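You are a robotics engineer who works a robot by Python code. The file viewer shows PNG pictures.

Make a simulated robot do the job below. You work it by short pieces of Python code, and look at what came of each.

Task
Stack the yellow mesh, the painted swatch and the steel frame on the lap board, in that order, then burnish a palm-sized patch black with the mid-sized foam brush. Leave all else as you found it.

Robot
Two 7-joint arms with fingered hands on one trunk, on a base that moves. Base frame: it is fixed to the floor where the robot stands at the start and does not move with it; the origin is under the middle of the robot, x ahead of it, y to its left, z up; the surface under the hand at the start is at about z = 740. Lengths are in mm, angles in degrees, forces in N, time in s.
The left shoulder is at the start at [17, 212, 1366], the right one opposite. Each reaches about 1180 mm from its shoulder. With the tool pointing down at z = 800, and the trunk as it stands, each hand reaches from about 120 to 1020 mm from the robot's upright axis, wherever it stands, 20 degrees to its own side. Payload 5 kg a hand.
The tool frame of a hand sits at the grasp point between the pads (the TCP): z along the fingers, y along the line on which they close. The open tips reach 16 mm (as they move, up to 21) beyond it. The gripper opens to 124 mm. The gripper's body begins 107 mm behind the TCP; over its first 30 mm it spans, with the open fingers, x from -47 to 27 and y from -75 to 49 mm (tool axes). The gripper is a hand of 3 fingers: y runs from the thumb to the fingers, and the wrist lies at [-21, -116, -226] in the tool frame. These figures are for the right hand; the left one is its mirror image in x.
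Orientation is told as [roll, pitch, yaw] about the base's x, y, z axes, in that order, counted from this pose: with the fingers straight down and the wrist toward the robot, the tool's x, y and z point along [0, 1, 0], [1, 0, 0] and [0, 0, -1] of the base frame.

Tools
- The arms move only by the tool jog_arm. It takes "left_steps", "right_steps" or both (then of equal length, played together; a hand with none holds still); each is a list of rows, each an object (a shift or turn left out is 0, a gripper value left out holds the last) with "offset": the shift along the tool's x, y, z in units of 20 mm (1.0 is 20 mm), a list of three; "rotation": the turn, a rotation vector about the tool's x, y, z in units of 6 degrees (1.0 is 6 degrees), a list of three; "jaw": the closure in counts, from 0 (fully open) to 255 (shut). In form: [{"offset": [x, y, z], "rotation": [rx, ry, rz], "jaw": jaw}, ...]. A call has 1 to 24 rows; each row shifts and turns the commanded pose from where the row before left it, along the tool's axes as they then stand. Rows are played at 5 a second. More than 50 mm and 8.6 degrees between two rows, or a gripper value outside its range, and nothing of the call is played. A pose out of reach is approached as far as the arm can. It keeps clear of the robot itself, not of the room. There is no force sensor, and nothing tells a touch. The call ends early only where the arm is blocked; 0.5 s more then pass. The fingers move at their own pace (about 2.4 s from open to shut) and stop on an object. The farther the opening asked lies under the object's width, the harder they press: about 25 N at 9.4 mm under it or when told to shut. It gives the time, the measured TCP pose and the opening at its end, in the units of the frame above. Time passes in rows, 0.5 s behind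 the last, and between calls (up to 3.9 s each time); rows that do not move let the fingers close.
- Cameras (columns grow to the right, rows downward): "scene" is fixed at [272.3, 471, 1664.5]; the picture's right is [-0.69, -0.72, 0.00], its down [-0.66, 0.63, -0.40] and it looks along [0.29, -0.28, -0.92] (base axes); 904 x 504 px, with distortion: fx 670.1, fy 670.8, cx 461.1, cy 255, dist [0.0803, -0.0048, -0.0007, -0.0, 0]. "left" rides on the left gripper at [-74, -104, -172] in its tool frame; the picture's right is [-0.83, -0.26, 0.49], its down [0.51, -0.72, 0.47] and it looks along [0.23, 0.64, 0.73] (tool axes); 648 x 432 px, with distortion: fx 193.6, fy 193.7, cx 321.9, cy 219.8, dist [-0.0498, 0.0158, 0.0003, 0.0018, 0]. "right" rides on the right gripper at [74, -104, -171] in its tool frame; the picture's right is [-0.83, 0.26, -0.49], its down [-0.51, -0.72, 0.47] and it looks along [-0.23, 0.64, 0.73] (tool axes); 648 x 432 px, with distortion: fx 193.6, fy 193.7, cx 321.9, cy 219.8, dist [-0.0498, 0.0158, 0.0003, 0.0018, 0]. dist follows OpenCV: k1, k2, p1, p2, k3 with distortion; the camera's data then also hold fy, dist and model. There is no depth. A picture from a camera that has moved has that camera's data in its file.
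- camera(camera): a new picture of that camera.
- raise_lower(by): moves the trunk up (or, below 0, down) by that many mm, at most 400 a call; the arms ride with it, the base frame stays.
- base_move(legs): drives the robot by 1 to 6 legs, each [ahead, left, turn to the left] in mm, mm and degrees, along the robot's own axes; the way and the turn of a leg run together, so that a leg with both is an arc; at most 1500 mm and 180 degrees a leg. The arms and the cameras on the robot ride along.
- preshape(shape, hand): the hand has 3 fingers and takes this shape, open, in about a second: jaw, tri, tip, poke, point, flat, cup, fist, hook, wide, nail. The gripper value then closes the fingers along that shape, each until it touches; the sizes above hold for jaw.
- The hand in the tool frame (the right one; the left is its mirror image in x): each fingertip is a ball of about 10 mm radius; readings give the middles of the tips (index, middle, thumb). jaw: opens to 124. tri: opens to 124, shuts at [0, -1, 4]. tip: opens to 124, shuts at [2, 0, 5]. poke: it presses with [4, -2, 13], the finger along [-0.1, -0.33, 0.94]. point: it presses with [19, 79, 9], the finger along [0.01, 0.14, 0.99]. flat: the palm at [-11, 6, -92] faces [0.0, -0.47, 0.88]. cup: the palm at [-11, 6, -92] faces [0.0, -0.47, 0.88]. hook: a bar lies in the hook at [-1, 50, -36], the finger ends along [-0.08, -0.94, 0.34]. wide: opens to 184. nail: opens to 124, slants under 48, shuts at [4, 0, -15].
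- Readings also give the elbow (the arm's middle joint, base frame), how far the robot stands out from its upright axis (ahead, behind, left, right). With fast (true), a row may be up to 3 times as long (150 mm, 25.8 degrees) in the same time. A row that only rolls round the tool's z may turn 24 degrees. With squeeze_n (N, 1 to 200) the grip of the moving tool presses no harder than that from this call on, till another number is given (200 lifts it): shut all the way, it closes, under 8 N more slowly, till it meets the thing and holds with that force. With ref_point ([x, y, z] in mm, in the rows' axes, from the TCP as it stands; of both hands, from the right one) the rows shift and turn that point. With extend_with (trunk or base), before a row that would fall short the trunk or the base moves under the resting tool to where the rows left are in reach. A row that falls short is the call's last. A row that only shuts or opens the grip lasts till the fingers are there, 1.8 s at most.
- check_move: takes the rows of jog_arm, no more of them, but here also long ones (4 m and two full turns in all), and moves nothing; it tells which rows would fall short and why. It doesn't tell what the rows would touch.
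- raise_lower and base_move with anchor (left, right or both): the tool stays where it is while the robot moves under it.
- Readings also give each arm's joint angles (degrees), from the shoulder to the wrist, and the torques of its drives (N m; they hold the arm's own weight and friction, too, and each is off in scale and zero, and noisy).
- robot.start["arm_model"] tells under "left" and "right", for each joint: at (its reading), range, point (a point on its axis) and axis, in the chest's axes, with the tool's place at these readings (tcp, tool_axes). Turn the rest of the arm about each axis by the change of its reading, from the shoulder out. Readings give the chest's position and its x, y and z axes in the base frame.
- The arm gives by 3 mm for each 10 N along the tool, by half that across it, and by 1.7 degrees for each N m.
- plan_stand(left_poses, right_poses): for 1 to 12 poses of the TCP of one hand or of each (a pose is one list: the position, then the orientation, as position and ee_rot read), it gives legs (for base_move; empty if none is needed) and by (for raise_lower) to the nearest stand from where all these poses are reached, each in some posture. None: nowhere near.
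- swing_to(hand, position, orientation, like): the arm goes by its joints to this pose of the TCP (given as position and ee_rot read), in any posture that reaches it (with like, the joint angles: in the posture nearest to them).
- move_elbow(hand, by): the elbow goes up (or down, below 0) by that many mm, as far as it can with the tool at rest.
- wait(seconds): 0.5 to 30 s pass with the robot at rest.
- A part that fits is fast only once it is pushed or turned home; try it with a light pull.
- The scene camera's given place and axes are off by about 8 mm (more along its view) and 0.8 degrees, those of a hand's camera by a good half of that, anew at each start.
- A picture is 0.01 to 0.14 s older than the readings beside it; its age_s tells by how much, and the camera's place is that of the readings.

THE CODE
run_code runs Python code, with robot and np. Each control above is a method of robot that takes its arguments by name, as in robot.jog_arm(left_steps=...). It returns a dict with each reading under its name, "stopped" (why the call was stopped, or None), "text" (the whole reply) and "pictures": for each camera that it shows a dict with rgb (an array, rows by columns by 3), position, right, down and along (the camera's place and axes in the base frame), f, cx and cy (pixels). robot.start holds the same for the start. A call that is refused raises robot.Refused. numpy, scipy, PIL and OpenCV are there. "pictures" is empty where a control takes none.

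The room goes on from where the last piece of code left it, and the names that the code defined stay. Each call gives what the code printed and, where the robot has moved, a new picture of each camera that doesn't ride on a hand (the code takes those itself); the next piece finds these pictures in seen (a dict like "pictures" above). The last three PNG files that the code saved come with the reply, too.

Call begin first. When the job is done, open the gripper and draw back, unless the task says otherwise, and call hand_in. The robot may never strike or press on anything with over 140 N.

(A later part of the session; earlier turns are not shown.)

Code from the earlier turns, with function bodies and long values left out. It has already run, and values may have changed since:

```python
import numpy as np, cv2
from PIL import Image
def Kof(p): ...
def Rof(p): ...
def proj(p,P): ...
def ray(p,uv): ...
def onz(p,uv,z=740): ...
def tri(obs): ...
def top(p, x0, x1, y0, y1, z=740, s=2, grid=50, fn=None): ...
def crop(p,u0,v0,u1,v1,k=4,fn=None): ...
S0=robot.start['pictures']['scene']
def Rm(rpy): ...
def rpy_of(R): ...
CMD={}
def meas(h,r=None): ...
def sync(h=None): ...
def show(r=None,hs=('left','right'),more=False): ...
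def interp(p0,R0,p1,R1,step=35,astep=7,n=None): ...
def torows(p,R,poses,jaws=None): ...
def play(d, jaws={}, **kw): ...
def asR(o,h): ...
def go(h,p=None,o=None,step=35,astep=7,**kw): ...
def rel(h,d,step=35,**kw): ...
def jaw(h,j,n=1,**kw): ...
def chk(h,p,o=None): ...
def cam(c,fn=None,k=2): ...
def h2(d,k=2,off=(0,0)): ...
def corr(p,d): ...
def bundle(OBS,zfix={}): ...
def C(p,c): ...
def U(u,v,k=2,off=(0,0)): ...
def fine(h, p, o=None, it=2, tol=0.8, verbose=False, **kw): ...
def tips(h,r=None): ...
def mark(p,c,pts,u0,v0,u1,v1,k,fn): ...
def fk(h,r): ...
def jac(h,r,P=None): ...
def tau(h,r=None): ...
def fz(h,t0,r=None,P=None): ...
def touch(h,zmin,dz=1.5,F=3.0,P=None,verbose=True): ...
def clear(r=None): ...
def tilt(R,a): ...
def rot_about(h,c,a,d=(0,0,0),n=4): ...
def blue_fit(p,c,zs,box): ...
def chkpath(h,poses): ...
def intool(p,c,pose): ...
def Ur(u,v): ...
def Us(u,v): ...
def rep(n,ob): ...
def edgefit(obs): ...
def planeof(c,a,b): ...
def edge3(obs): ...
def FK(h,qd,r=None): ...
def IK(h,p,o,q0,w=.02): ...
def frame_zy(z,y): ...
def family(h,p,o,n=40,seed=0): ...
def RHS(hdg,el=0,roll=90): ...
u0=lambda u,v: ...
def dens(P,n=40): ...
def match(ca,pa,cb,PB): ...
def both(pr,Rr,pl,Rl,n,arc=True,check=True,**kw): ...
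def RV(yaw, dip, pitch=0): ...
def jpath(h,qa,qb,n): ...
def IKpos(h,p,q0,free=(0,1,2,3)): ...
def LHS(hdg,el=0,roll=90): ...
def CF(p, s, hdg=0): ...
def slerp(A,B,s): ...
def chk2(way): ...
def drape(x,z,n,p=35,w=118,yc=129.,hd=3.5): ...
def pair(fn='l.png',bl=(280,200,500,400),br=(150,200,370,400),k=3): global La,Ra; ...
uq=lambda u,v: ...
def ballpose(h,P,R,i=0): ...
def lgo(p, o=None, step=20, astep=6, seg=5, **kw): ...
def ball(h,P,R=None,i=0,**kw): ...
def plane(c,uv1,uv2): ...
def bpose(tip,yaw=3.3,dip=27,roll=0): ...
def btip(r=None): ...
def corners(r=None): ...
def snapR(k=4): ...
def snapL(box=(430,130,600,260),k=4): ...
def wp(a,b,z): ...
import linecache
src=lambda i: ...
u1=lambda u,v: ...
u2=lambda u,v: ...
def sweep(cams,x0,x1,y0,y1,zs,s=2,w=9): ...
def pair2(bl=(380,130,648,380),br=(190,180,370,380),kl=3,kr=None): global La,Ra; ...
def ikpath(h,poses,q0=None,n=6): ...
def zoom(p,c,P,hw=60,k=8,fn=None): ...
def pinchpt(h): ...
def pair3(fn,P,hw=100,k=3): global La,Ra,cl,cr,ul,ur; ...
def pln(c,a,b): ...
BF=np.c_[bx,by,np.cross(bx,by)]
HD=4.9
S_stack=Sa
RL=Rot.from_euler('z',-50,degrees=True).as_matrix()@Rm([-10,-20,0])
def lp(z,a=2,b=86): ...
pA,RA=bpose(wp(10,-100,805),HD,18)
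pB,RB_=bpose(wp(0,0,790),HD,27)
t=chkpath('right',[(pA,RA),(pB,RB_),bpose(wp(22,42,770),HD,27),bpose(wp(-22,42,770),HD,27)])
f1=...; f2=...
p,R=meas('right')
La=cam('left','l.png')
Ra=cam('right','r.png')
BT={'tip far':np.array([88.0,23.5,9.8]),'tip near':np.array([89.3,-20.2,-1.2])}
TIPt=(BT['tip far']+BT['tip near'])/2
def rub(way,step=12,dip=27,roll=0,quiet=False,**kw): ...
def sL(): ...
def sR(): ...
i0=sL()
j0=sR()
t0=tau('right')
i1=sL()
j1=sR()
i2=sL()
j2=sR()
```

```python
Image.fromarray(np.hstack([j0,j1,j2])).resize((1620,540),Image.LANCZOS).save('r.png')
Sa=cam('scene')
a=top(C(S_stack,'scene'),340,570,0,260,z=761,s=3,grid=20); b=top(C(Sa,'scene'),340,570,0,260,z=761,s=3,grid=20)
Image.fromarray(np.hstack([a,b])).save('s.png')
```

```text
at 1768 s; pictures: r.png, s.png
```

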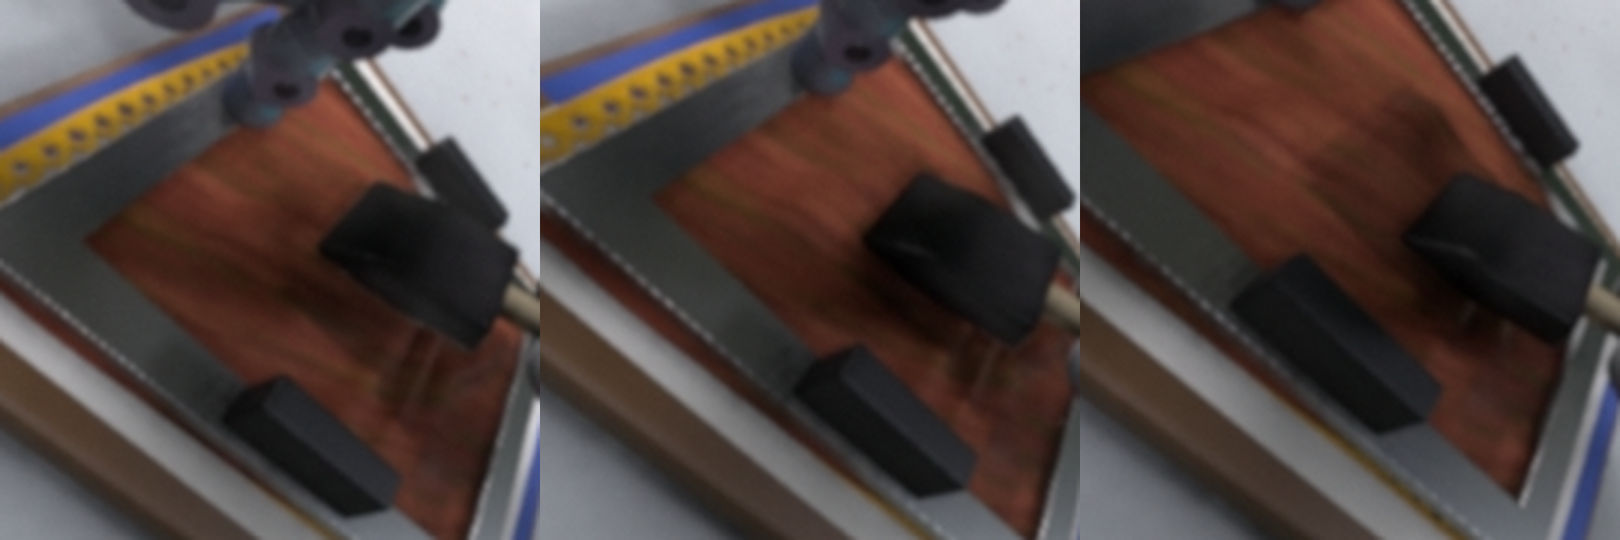

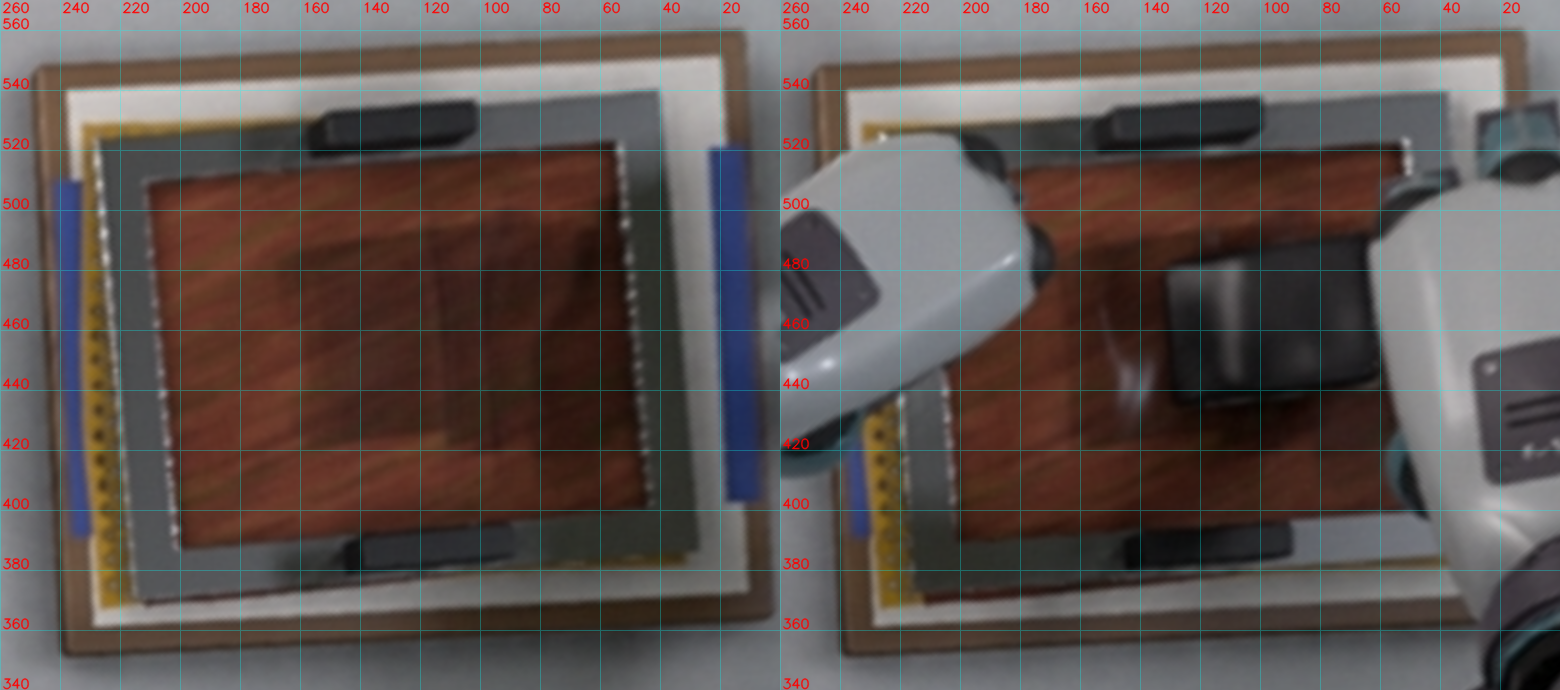

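```python
rub([(0,-35,759,8),(0,-42,778,7)]); i0=sL()
def park(): return rub([(0,-110,805,20)],quiet=True)
def look(fn='s.png',extra=None):
    Sa=cam('scene'); La=cam('left')
    a=top(C(Sa,'scene'),360,550,15,240,z=760,s=3.5,grid=20); b=top(C(La,'left'),360,550,15,240,z=760,s=3.5,grid=20)
    Image.fromarray(np.hstack([a,b])).save(fn); return Sa,La
def prof(p,c,z=760):
    A=np.arange(-54,55,12); B=np.arange(66,-67,-12); out=np.zeros((len(A),len(B)))
    im=cv2.GaussianBlur(p['rgb'],(0,0),1.2).astype(np.float32)
    for i,a in enumerate(A[::-1]):
        u=proj(C(p,c),np.array([wp(a,b,z) for b in B])).astype(np.float32)
        out[i]=cv2.remap(im,u[None,:,0],u[None,:,1],cv2.INTER_LINEAR)[0,:,0]
    print('     ',' '.join(f'{b:4d}' for b in B))
    for a,row in zip(A[::-1],out): print(f'{a:5d}',' '.join(f'{v:4.0f}' for v in row))
    return out
park(); Sa,La=look(); _=prof(La,'left'); Image.fromarray(np.hstack([i0,sL()])).save('l.png')
```

```text
1769.8 8 rows tip [458.4  86.6 778.3] 8.9 [[8.0, 14.0, 4.1], [-15.3, 12.9, 4.7], [0.5, -13.9, 2.8]] L [454.0, 217.5, 770.9]
        66   54   42   30   18    6   -6  -18  -30  -42  -54  -66
   54   53   50   46   67  129  114  104   97  101  103  110  116
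   42   48   39   52  134  112  115  115  104  114   99  122  120
   30   41   45  116   86   74   79   82   76   83   83   82   79
   18   40  110  107   84   66   65   66   71   72   69   72   77
    6   82   94   95   77   60   69   71   72   75   74   83   77
   -6   82   82   89   85   72   77   76   76   81   82   80   72
  -18   94   93  101   80   83   80   73   72   71   70   74   60
  -30   86   90   97   83   95   90   86   90   67   79   71   62
  -42   84   85  104  112  115  102  109  100   96   89   69   70
  -54   78   99  101  100   83   81   61   56   56   58   59   73
at 1771 s; pictures: scene, s.png, l.png
```

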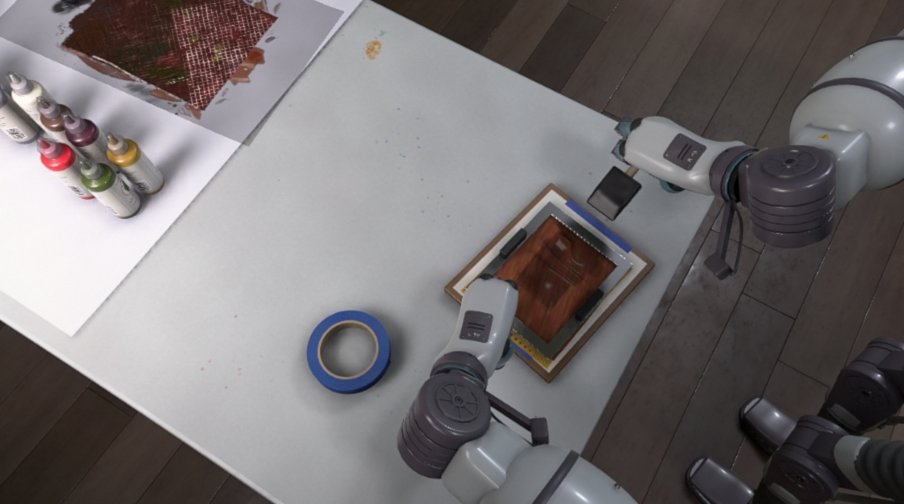

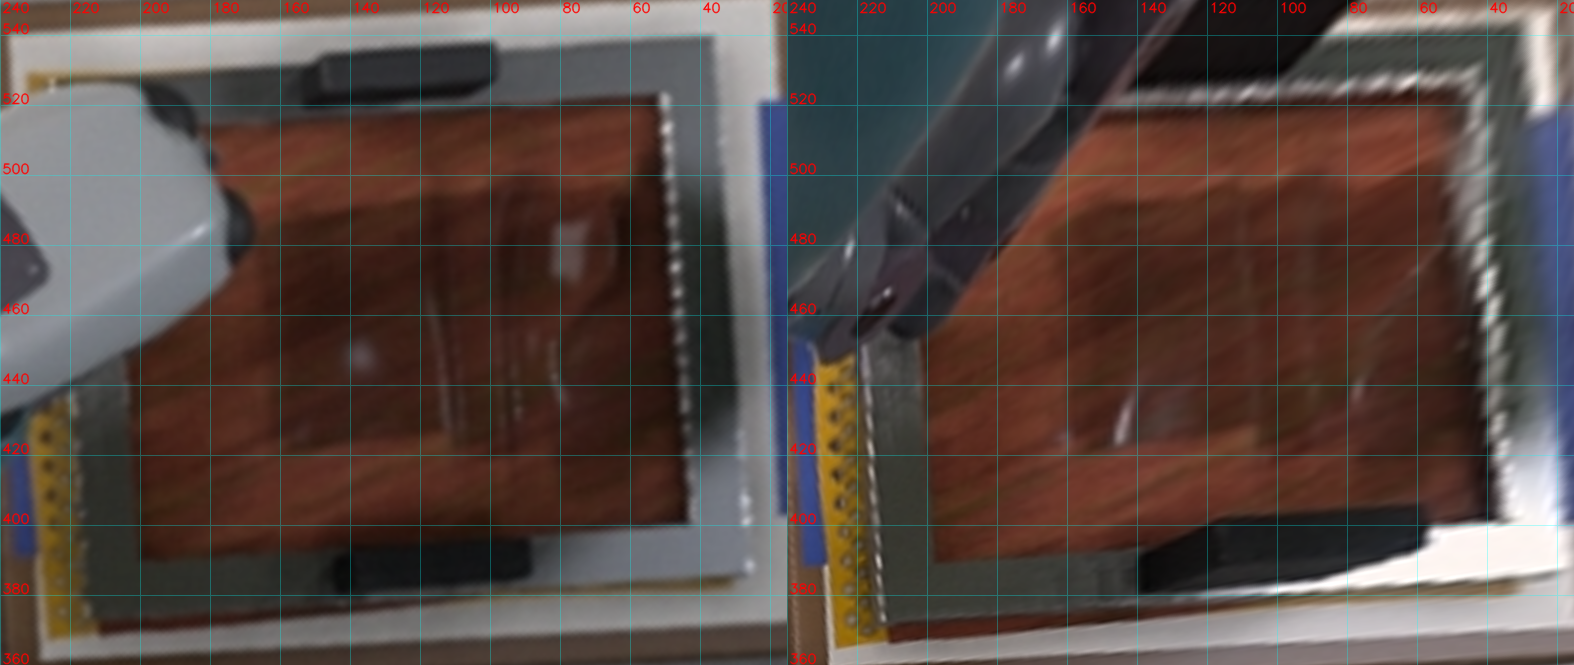

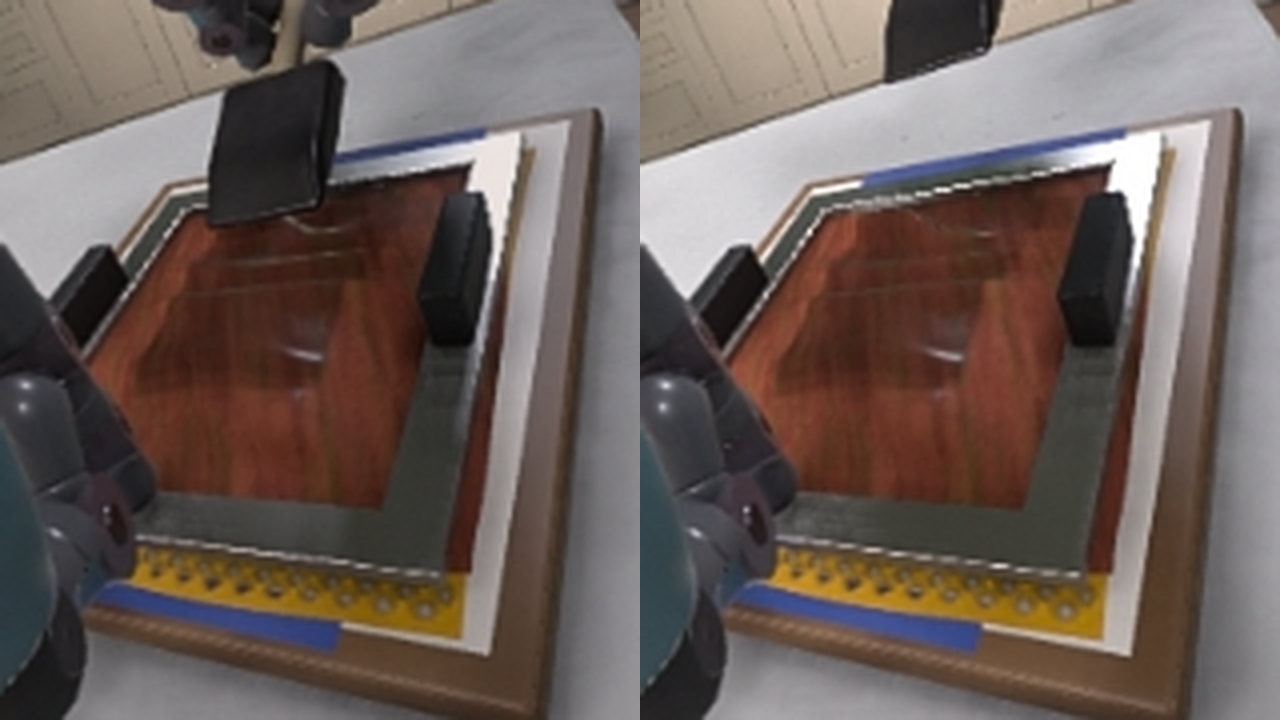

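```python
PR0=_.copy()
rub([(0,-40,785,25),(0,36,776,25)],quiet=True); t0=tau('right'); j0=snapR(4)
rub([(0,34,765,5),(0,32,756.5,3)]); i1=sL(); j1=snapR(4); print('F',fz('right',t0,P=btip()))
rub([(0,0,756.5,8)]); i2=sL(); j2=snapR(4)
rub([(0,-35,756.5,8)]); i3=sL(); j3=snapR(4)
rub([(0,-42,778,7)]); park(); j4=snapR(4)
Image.fromarray(np.hstack([i1,i2,i3])).resize((1600,600),Image.LANCZOS).save('l.png'); Image.fromarray(np.vstack([np.hstack([j0,j1,j2]),np.hstack([j3,j4,j0])])).save('r.png')
Sa,La=look(); PR1=prof(La,'left'); print((PR1/PR0).round(2))
```

```text
1774.6 6 rows tip [452.  158.4 757. ] 8.9 [[8.0, 14.0, 4.1], [-15.3, 12.9, 4.7], [0.5, -13.9, 2.8]] L [454.0, 217.5, 771.7]
F 1.68697038868673
1775.8 4 rows tip [454.7 127.3 756. ] 8.9 [[8.0, 14.0, 4.1], [-15.3, 12.9, 4.7], [0.5, -13.9, 2.8]] L [453.9, 217.6, 771.7]
1777.3 5 rows tip [456.8  92.9 757.8] 8.9 [[8.0, 14.0, 4.1], [-15.3, 12.9, 4.7], [0.5, -13.9, 2.8]] L [454.0, 217.7, 771.6]
1778.7 4 rows tip [458.3  85.6 778.2] 8.9 [[8.0, 14.0, 4.1], [-15.3, 12.9, 4.7], [0.5, -13.9, 2.8]] L [453.9, 217.7, 771.5]
        66   54   42   30   18    6   -6  -18  -30  -42  -54  -66
   54   56   54   48   71  140  127  117  112  112  115  121  129
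   42   50   41   55  136  108  110  114  105  116  102  121  127
   30   50   47  118   90   76   81   85   79   87   87   87   85
   18   38  118  112   89   69   67   69   75   75   76   77   81
    6   80   96   98   77   64   76   77   78   79   82   86   85
   -6   88   86   98   87   76   85   81   80   84   89   85   77
  -18  103   98  109   87   78   90   79   77   73   75   84   65
  -30   90   92  104  100   99  102   98  104   70   82   75   66
  -42   87   90  110  118  120  108  115  109   99   95   77   75
  -54   82  102  105  103   85   81   58   45   48   53   53   66
[[1.05 1.07 1.04 1.06 1.09 1.11 1.13 1.15 1.11 1.12 1.1  1.11]
 [1.03 1.05 1.07 1.02 0.96 0.95 0.99 1.01 1.02 1.03 1.   1.05]
 [1.22 1.05 1.01 1.05 1.02 1.02 1.04 1.05 1.04 1.06 1.06 1.07]
 [0.94 1.07 1.05 1.06 1.04 1.04 1.04 1.06 1.05 1.1  1.07 1.05]
 [0.98 1.02 1.03 1.   1.08 1.1  1.09 1.08 1.05 1.1  1.04 1.1 ]
 [1.07 1.05 1.1  1.03 1.05 1.1  1.07 1.05 1.03 1.08 1.06 1.08]
 [1.09 1.06 1.08 1.09 0.94 1.12 1.07 1.06 1.03 1.07 1.15 1.08]
 [1.04 1.03 1.07 1.2  1.03 1.14 1.14 1.15 1.05 1.04 1.06 1.07]
 [1.04 1.06 1.06 1.05 1.04 1.06 1.06 1.09 1.03 1.07 1.11 1.07]
 [1.05 1.03 1.04 1.03 1.03 1.   0.96 0.81 0.85 0.91 0.91 0.9 ]]
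at 1780 s; pictures: scene, l.png, r.png, s.png
```

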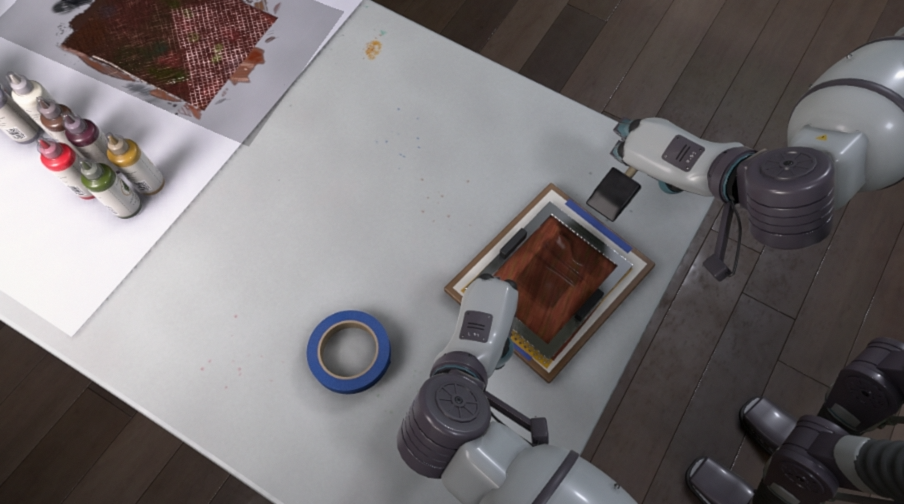

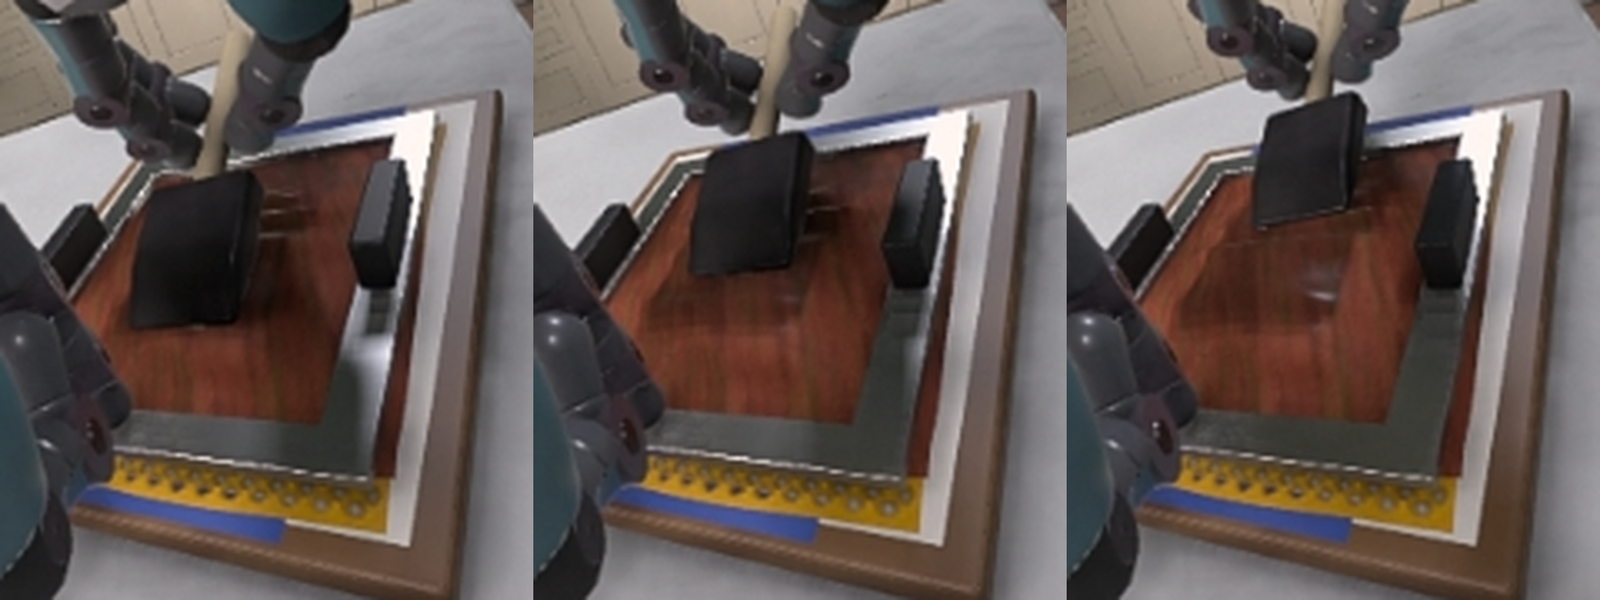

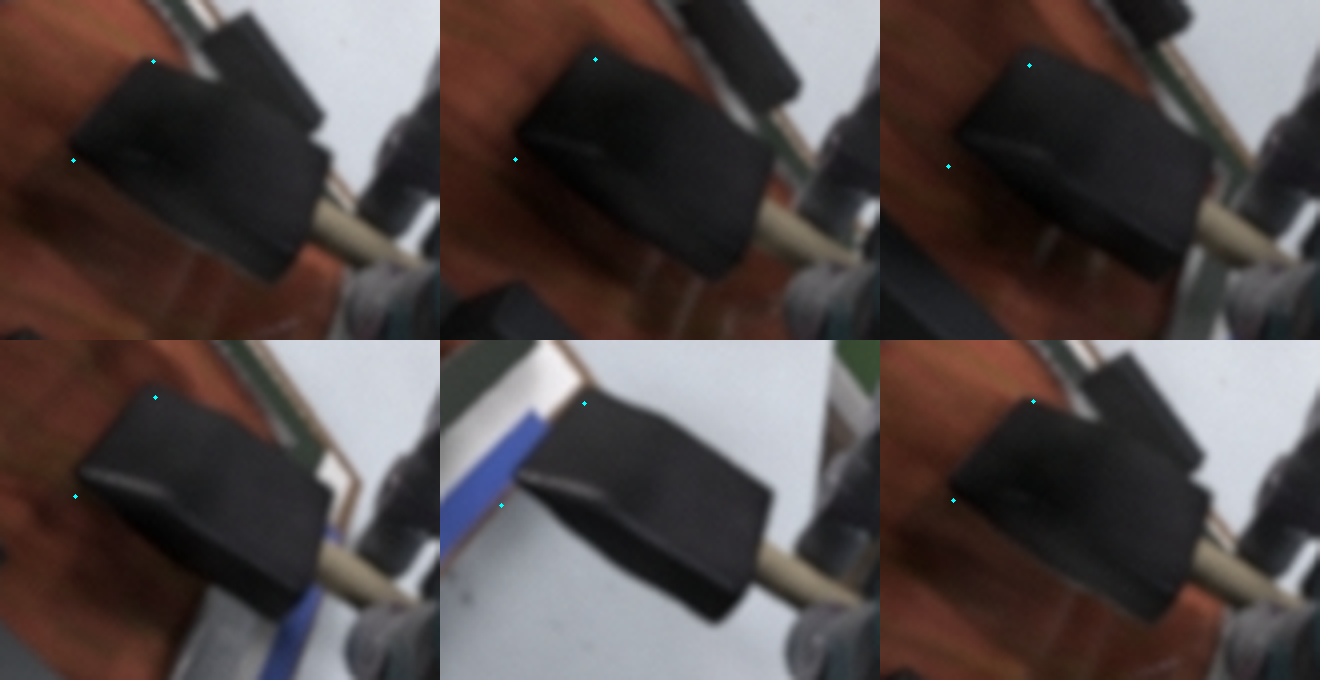

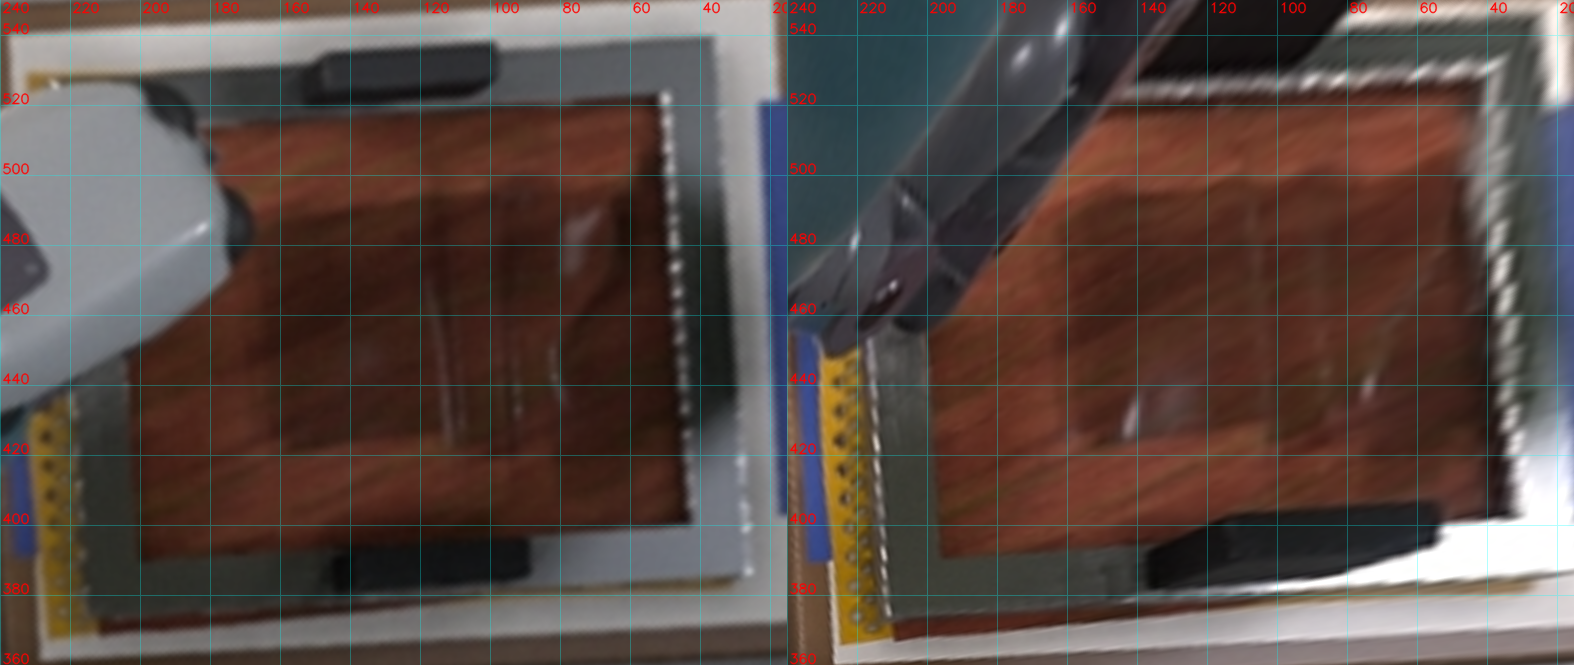

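```python
print(type(S0), S0.keys() if isinstance(S0,dict) else None)
im=Image.fromarray(S0['rgb']); im.resize((1808,1008),Image.LANCZOS).save('a.png')
_=prof(S_stack,'scene'); _=prof(Sa,'scene')
hits=[i for i in range(0,120) if (f'code{i}' in linecache.cache) and ('1150' in src(i) or 'puddle' in src(i) or 'palette' in src(i))]; print(hits)
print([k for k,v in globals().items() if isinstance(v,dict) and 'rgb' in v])
```

```text
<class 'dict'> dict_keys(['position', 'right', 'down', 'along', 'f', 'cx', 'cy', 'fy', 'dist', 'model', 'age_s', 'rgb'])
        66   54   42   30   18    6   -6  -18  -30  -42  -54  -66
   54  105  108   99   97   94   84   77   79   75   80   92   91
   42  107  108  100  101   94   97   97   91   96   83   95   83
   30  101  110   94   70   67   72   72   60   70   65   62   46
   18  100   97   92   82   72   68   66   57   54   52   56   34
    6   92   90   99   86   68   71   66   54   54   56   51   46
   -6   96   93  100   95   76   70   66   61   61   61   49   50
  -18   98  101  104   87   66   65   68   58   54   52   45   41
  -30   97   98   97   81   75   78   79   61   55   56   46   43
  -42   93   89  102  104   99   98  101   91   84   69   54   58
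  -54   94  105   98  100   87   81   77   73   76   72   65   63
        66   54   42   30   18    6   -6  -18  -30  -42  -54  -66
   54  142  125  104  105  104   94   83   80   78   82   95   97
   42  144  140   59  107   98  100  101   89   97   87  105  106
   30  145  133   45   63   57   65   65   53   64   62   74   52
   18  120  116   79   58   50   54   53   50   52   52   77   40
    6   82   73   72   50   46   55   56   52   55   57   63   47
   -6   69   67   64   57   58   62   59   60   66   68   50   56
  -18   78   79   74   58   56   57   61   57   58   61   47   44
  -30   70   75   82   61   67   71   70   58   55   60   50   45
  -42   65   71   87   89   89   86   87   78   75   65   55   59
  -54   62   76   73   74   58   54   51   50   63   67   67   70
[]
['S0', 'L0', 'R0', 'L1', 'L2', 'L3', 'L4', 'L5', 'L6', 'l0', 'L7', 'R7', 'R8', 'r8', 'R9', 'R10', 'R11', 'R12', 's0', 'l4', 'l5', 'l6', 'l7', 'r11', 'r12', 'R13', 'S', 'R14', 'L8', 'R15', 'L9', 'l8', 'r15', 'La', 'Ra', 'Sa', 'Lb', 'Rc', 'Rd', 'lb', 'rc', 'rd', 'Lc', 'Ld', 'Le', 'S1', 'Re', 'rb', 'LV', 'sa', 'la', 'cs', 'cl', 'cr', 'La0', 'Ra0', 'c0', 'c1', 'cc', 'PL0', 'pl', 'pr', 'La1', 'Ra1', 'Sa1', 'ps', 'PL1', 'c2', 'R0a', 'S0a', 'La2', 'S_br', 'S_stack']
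at 1780 s; pictures: a.png
```

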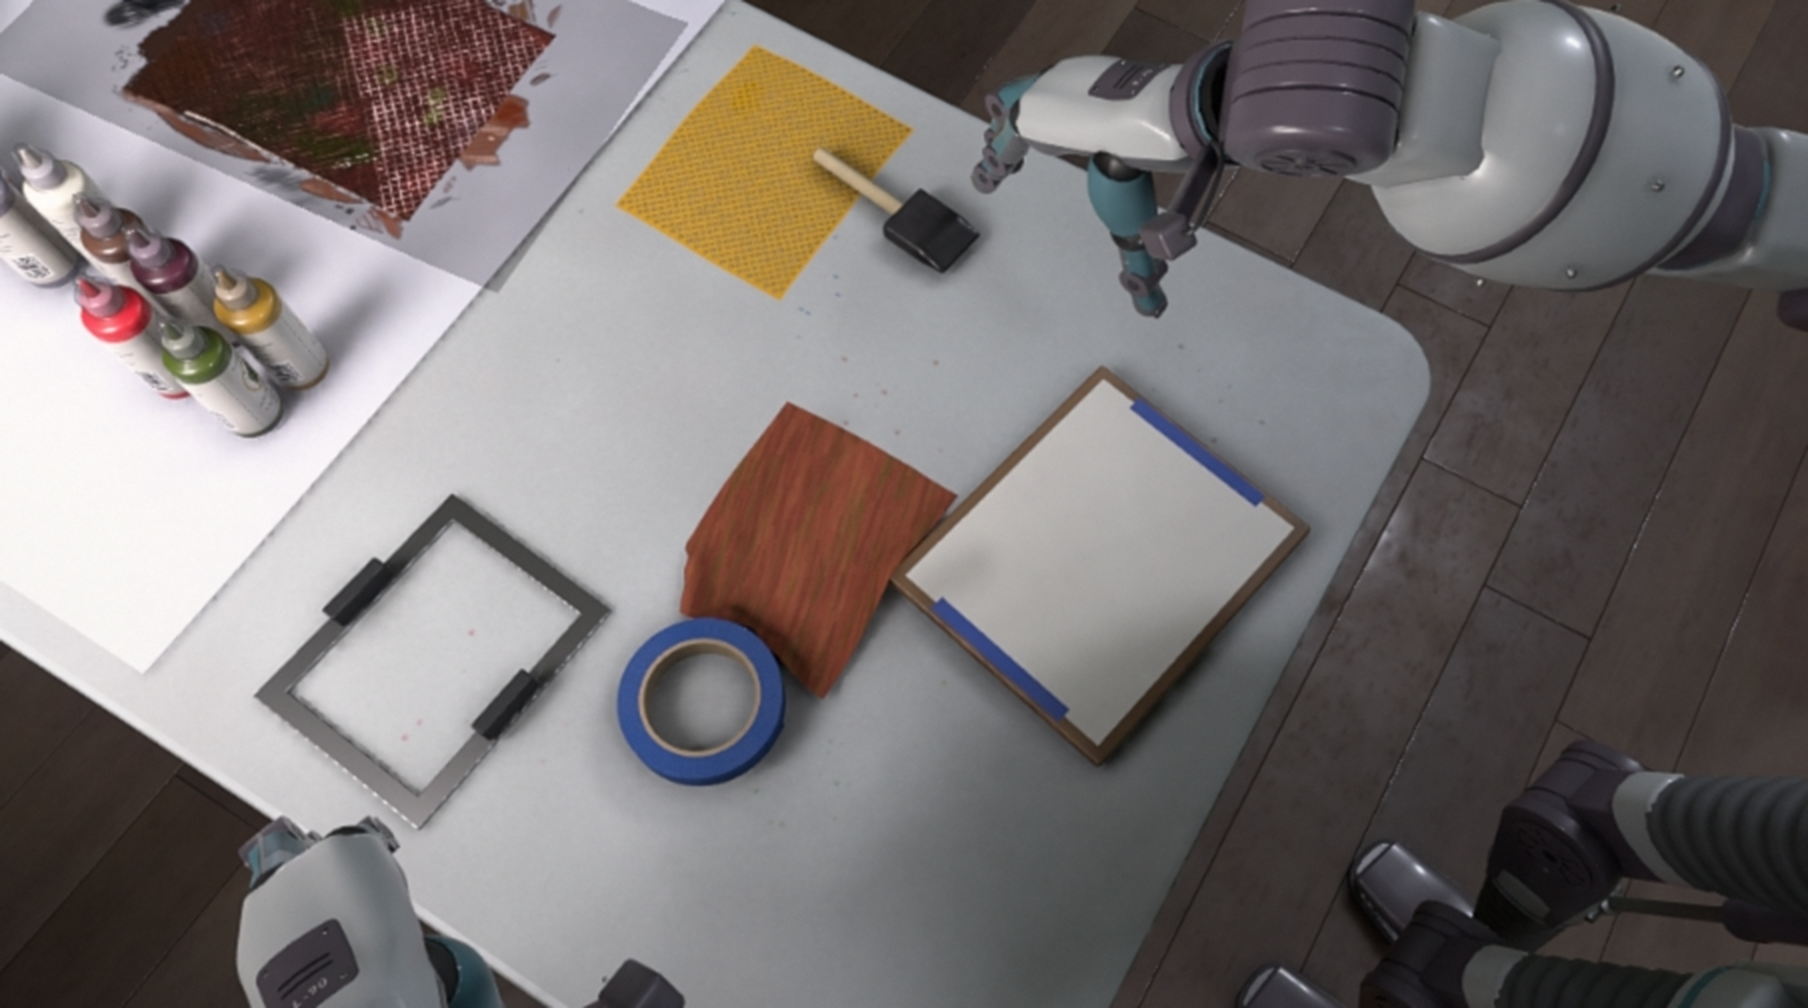

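```python
cands=[]
for k,v in list(globals().items()):
    if isinstance(v,dict) and 'rgb' in v and v['rgb'].shape[1]==648:
        P_=np.array([1220,330,760.]); d=P_-np.array(v['position'])
        if d@np.array(v['along'])<=0: continue
        u=proj(v,P_)[0]
        if 0<u[0]<648 and 0<u[1]<432: cands.append((round(np.linalg.norm(d)),k,np.round(v['position']),u.round()))
for c_ in sorted(cands,key=lambda t:t[0])[:12]: print(c_)
ims=[]
for c_ in sorted(cands,key=lambda t:t[0])[:4]:
    v=globals()[c_[1]]; u=c_[3].astype(int); o=(int(np.clip(u[0]-80,0,648-160)),int(np.clip(u[1]-60,0,432-120)))
    ims.append(np.array(crop(v,o[0],o[1],o[0]+160,o[1]+120,5)))
Image.fromarray(np.vstack([np.hstack(ims[:2]),np.hstack(ims[2:])])).save('a.png')
```

```text
(494, 'l6', array([789., 236., 981.]), array([213., 300.]))
(495, 'L6', array([786., 242., 983.]), array([214., 296.]))
(550, 'l5', array([775., 111., 997.]), array([275., 209.]))
(554, 'L5', array([769., 113., 999.]), array([275., 207.]))
(592, 'l8', array([683., 113., 884.]), array([299., 233.]))
(596, 'L8', array([678., 116., 882.]), array([299., 230.]))
(596, 'L9', array([678., 116., 882.]), array([299., 230.]))
(652, 'l4', array([620., 152., 944.]), array([322., 233.]))
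(657, 'L4', array([614., 154., 943.]), array([322., 231.]))
(664, 'R13', array([741., -88., 953.]), array([491., 256.]))
(677, 'R15', array([732., -88., 972.]), array([483., 261.]))
(678, 'r15', array([735., -90., 981.]), array([479., 261.]))
at 1780 s; pictures: a.png
```

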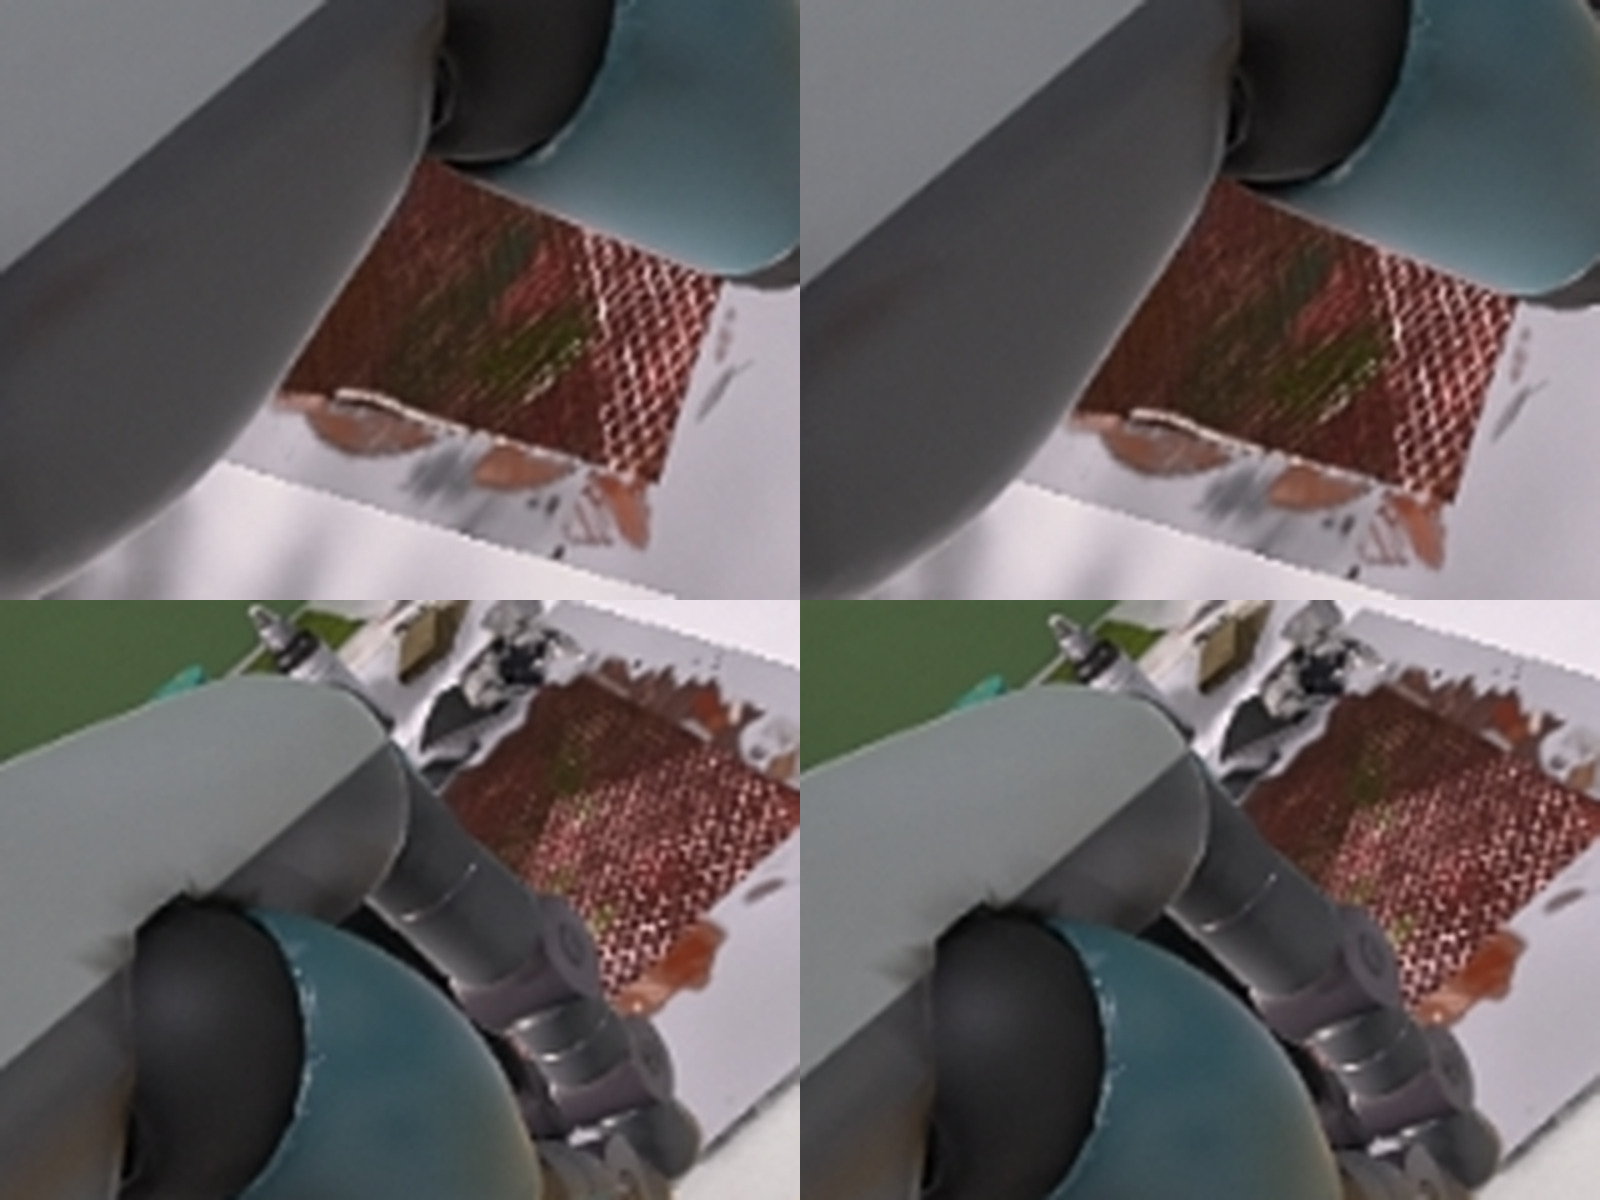

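```python
HIST=[('s2',Sa,La)]
rub([(0,-40,790,25),(0,0,785,20)],quiet=True)
La=cam('left'); Ra=cam('right')
f1=zoom(La,'left',btip(),hw=40,k=10,fn='l.png'); f2=zoom(Ra,'right',btip()+[0,-20,10],hw=50,k=8,fn='r.png')
print(proj(C(La,'left'),corners()),proj(C(Ra,'right'),corners()),corners())
```

```text
left (306, 167) 10
right (215, 183) 8
[[332.07 208.83]
 [362.83 205.9 ]] [[256.64 210.04]
 [236.41 235.05]] [[478.37 129.43 784.24]
 [433.49 125.37 782.97]]
at 1781 s; pictures: scene, l.png, r.png
```

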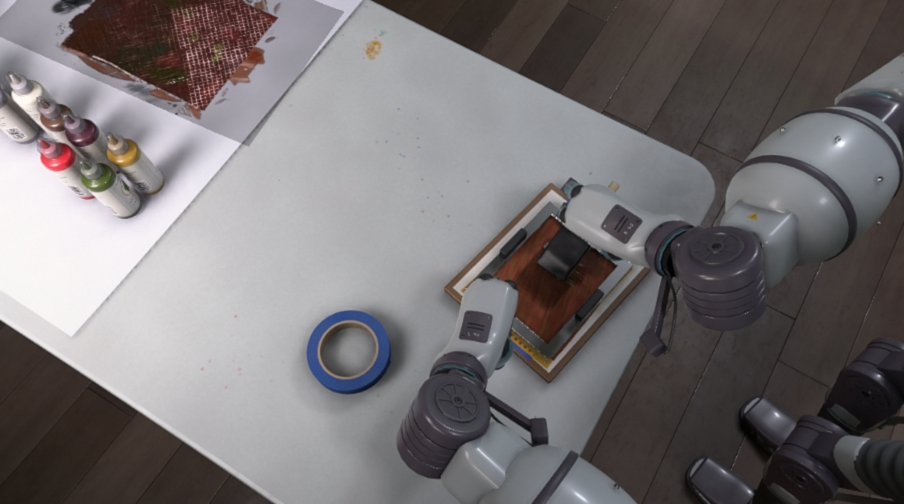

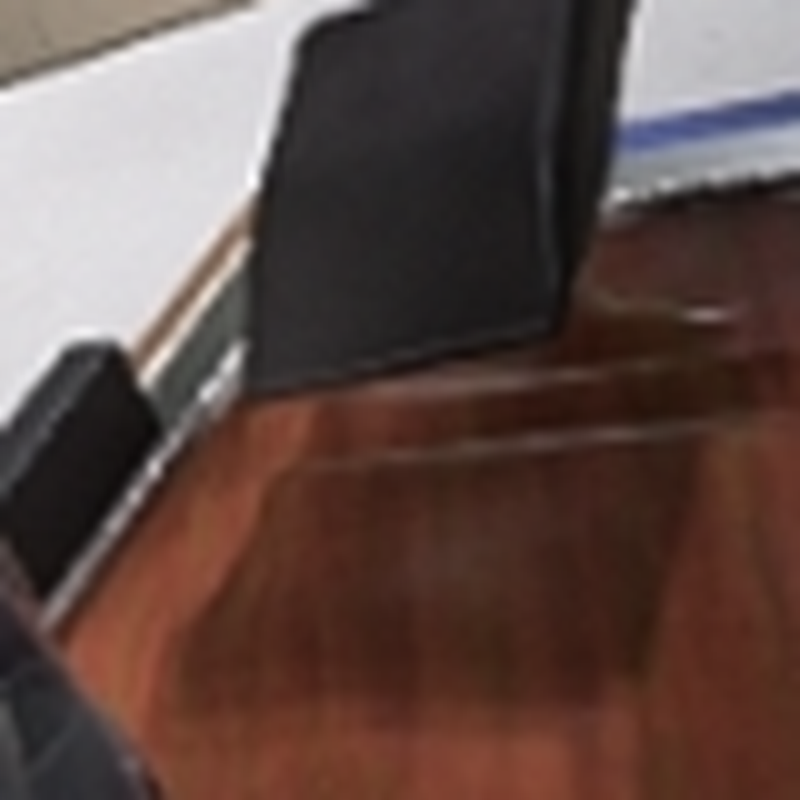

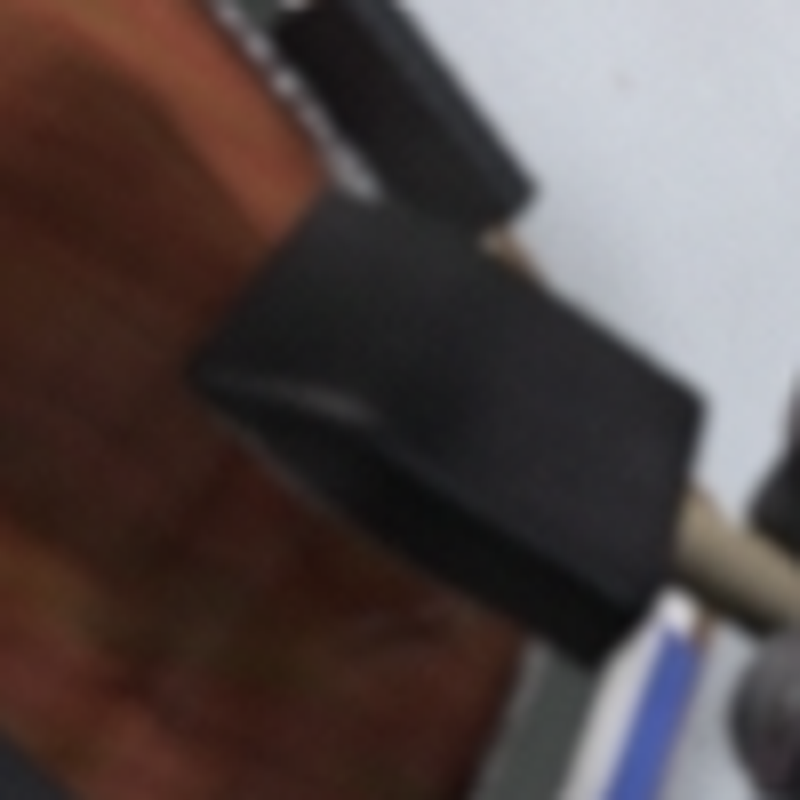

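```python
p,R=meas('right')
for nm,a,b in [('far',(245,400),(335,186)),('near',(558,332),(188,372))]:
    X_=tri([(C(La,'left'),f1(*a)),(C(Ra,'right'),f2(*b))]); print(nm,X_,(R.T@(X_[0]-p)).round(1))
show(more=True)
```

```text
far (array([475.04, 134.3 , 791.06]), [array([0.4, 0.3]), array([ 0.5, -0.4])]) [89.7 23.   1. ]
near (array([428.41, 131.07, 795.57]), [array([0.4, 0.2]), array([ 0.5, -0.4])]) [ 89.4 -20.8 -15.9]
left [453.9, 217.9, 771.7] [-9.8, -20.3, -50.3] w 0.1 poke err [ 1.6 -0.6  6. ]
   q [5.5, 35.2, 7.9, 91.9, 91.1, -68.6, -65.3] tau [5.85, 21.29, 5.2, 7.46, -0.8, 0.1, -0.23] elb [-52.9, 335.7, 967.0] tips [[-4.5, 4.4, 5.0], [12.9, -4.0, -57.2], [-8.1, -4.4, -49.7]]
right [461.7, 49.3, 825.4] [-26.5, -13.6, 12.9] w 8.9 jaw err [ 1.2  0.5 -0.6]
   q [52.3, 2.0, -87.1, 96.1, -16.2, -103.3, 61.5] tau [34.9, -19.16, 10.93, 11.22, -2.47, -0.27, -0.27] elb [262.2, -348.7, 994.5] tips [[8.6, 13.1, 4.3], [-16.8, 12.9, 4.6], [0.5, -13.9, 2.8]]
at 1781 s; pictures: none, as the robot has not moved
```

```python
def settip(far,near,roll=None):
    global BT,TIPt,BF
    BT={'tip far':np.array(far,float),'tip near':np.array(near,float)}; TIPt=(BT['tip far']+BT['tip near'])/2
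    bx=TIPt-np.array([0,1.2,0.5]); bx/=np.linalg.norm(bx)
    by=BT['tip far']-BT['tip near']
    if roll is not None: by=np.array([0,np.cos(np.radians(roll)),np.sin(np.radians(roll))])
    by=by-bx*(bx@by); by/=np.linalg.norm(by); BF=np.c_[bx,by,np.cross(bx,by)]
settip([89.7,23,1.0],[89.4,-20.8,-15.9],roll=17)
t=chkpath('right',[bpose(wp(*w),HD,26) for w in [(15,38,776),(15,36,757),(15,-35,757),(-15,38,776),(-15,36,757),(-15,-35,757),(0,-110,805)]]); print(t[:150])
def stroke(a,z,b0=36,b1=-33,v=9,up=776):
    return [(a,b0+3,up,28),(a,b0+1,z+6,7),(a,b0,z,3.5),(a,b1,z,v),(a,b1-6,up,9)]
def gridv(p,c,z=760,A=np.arange(48,-49,-12),B=np.arange(54,-67,-12),ch=0):
    im=cv2.GaussianBlur(p['rgb'],(0,0),1.5).astype(np.float32)
    P=np.array([wp(a,b,z) for a in A for b in B]); u=proj(C(p,c),P).astype(np.float32)
    return cv2.remap(im,u[None,:,0],u[None,:,1],cv2.INTER_LINEAR)[0,:,ch].reshape(len(A),len(B))
def ptab(M,fmt='{:5.0f}',A=np.arange(48,-49,-12),B=np.arange(54,-67,-12)):
    print('     ',''.join(f'{b:5d}' for b in B))
    for a,row in zip(A,M): print(f'{a:5d} '+''.join(fmt.format(v) for v in row))
if t.startswith('every'):
    def park(): return rub([(0,-110,805,20)],dip=26,quiet=True)
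    park(); Sa,La=look(); HIST.append(('s2b',Sa,La))
    rub([(15,-40,785,25)]+stroke(15,758)[:3],dip=26); i1=sL(); j1=snapR(4)
    rub(stroke(15,758)[3:],dip=26); park(); j2=snapR(4)
    Sa,La=look(); HIST.append(('s3',Sa,La))
    ptab(gridv(Sa,'scene')/gridv(HIST[-2][1],'scene'),'{:5.2f}')
    Image.fromarray(i1).save('l.png'); Image.fromarray(np.hstack([j1,j2])).save('r.png')
```

```text
every row is in reach
right fingertips at the last pose, as now bent (base frame): [[483.0, -54.0, 840.0], [485.0, -75.0, 853.0], [458.0, -66.0, 839.0
1785.5 10 rows tip [467.  164.  757.7] 7.5 [[9.7, 8.0, 2.7], [-14.9, 9.3, 2.8], [0.6, -6.5, 0.5]] L [454.2, 217.9, 771.6]
CHECK 0.0
1788.2 11 rows tip [472.5  90.3 774.6] 0.0 [[9.2, 8.2, 4.7], [-15.7, 4.6, 4.0], [-0.3, -5.6, 2.4]] L [454.3, 217.9, 771.6]
CHECK 0.0
         54   42   30   18    6   -6  -18  -30  -42  -54  -66
   48  1.00 0.95 0.89 0.84 0.99 1.00 1.05 1.03 1.04 1.01 1.00
   36  1.00 0.94 0.85 0.87 0.86 0.75 0.70 0.96 1.10 0.95 1.06
   24  1.00 0.71 0.54 0.42 0.48 0.63 0.65 0.78 2.16 1.53 2.61
   12  1.01 0.70 0.40 0.44 0.46 0.51 0.63 0.94 1.05 0.61 0.89
    0  0.99 0.76 0.35 0.34 0.40 0.52 0.58 0.64 0.76 0.91 1.07
  -12  0.95 0.73 0.42 0.31 0.43 0.58 0.62 0.71 0.85 1.00 1.17
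  -24  0.99 0.83 0.66 0.64 0.82 0.92 0.95 0.96 0.91 0.92 1.00
  -36  1.01 0.99 0.97 1.02 1.00 0.98 1.00 0.97 0.98 0.95 1.06
  -48  1.00 1.01 1.00 1.01 1.03 0.99 0.97 0.98 1.04 1.09 1.11
at 1790 s; pictures: scene, s.png, l.png, r.png
```

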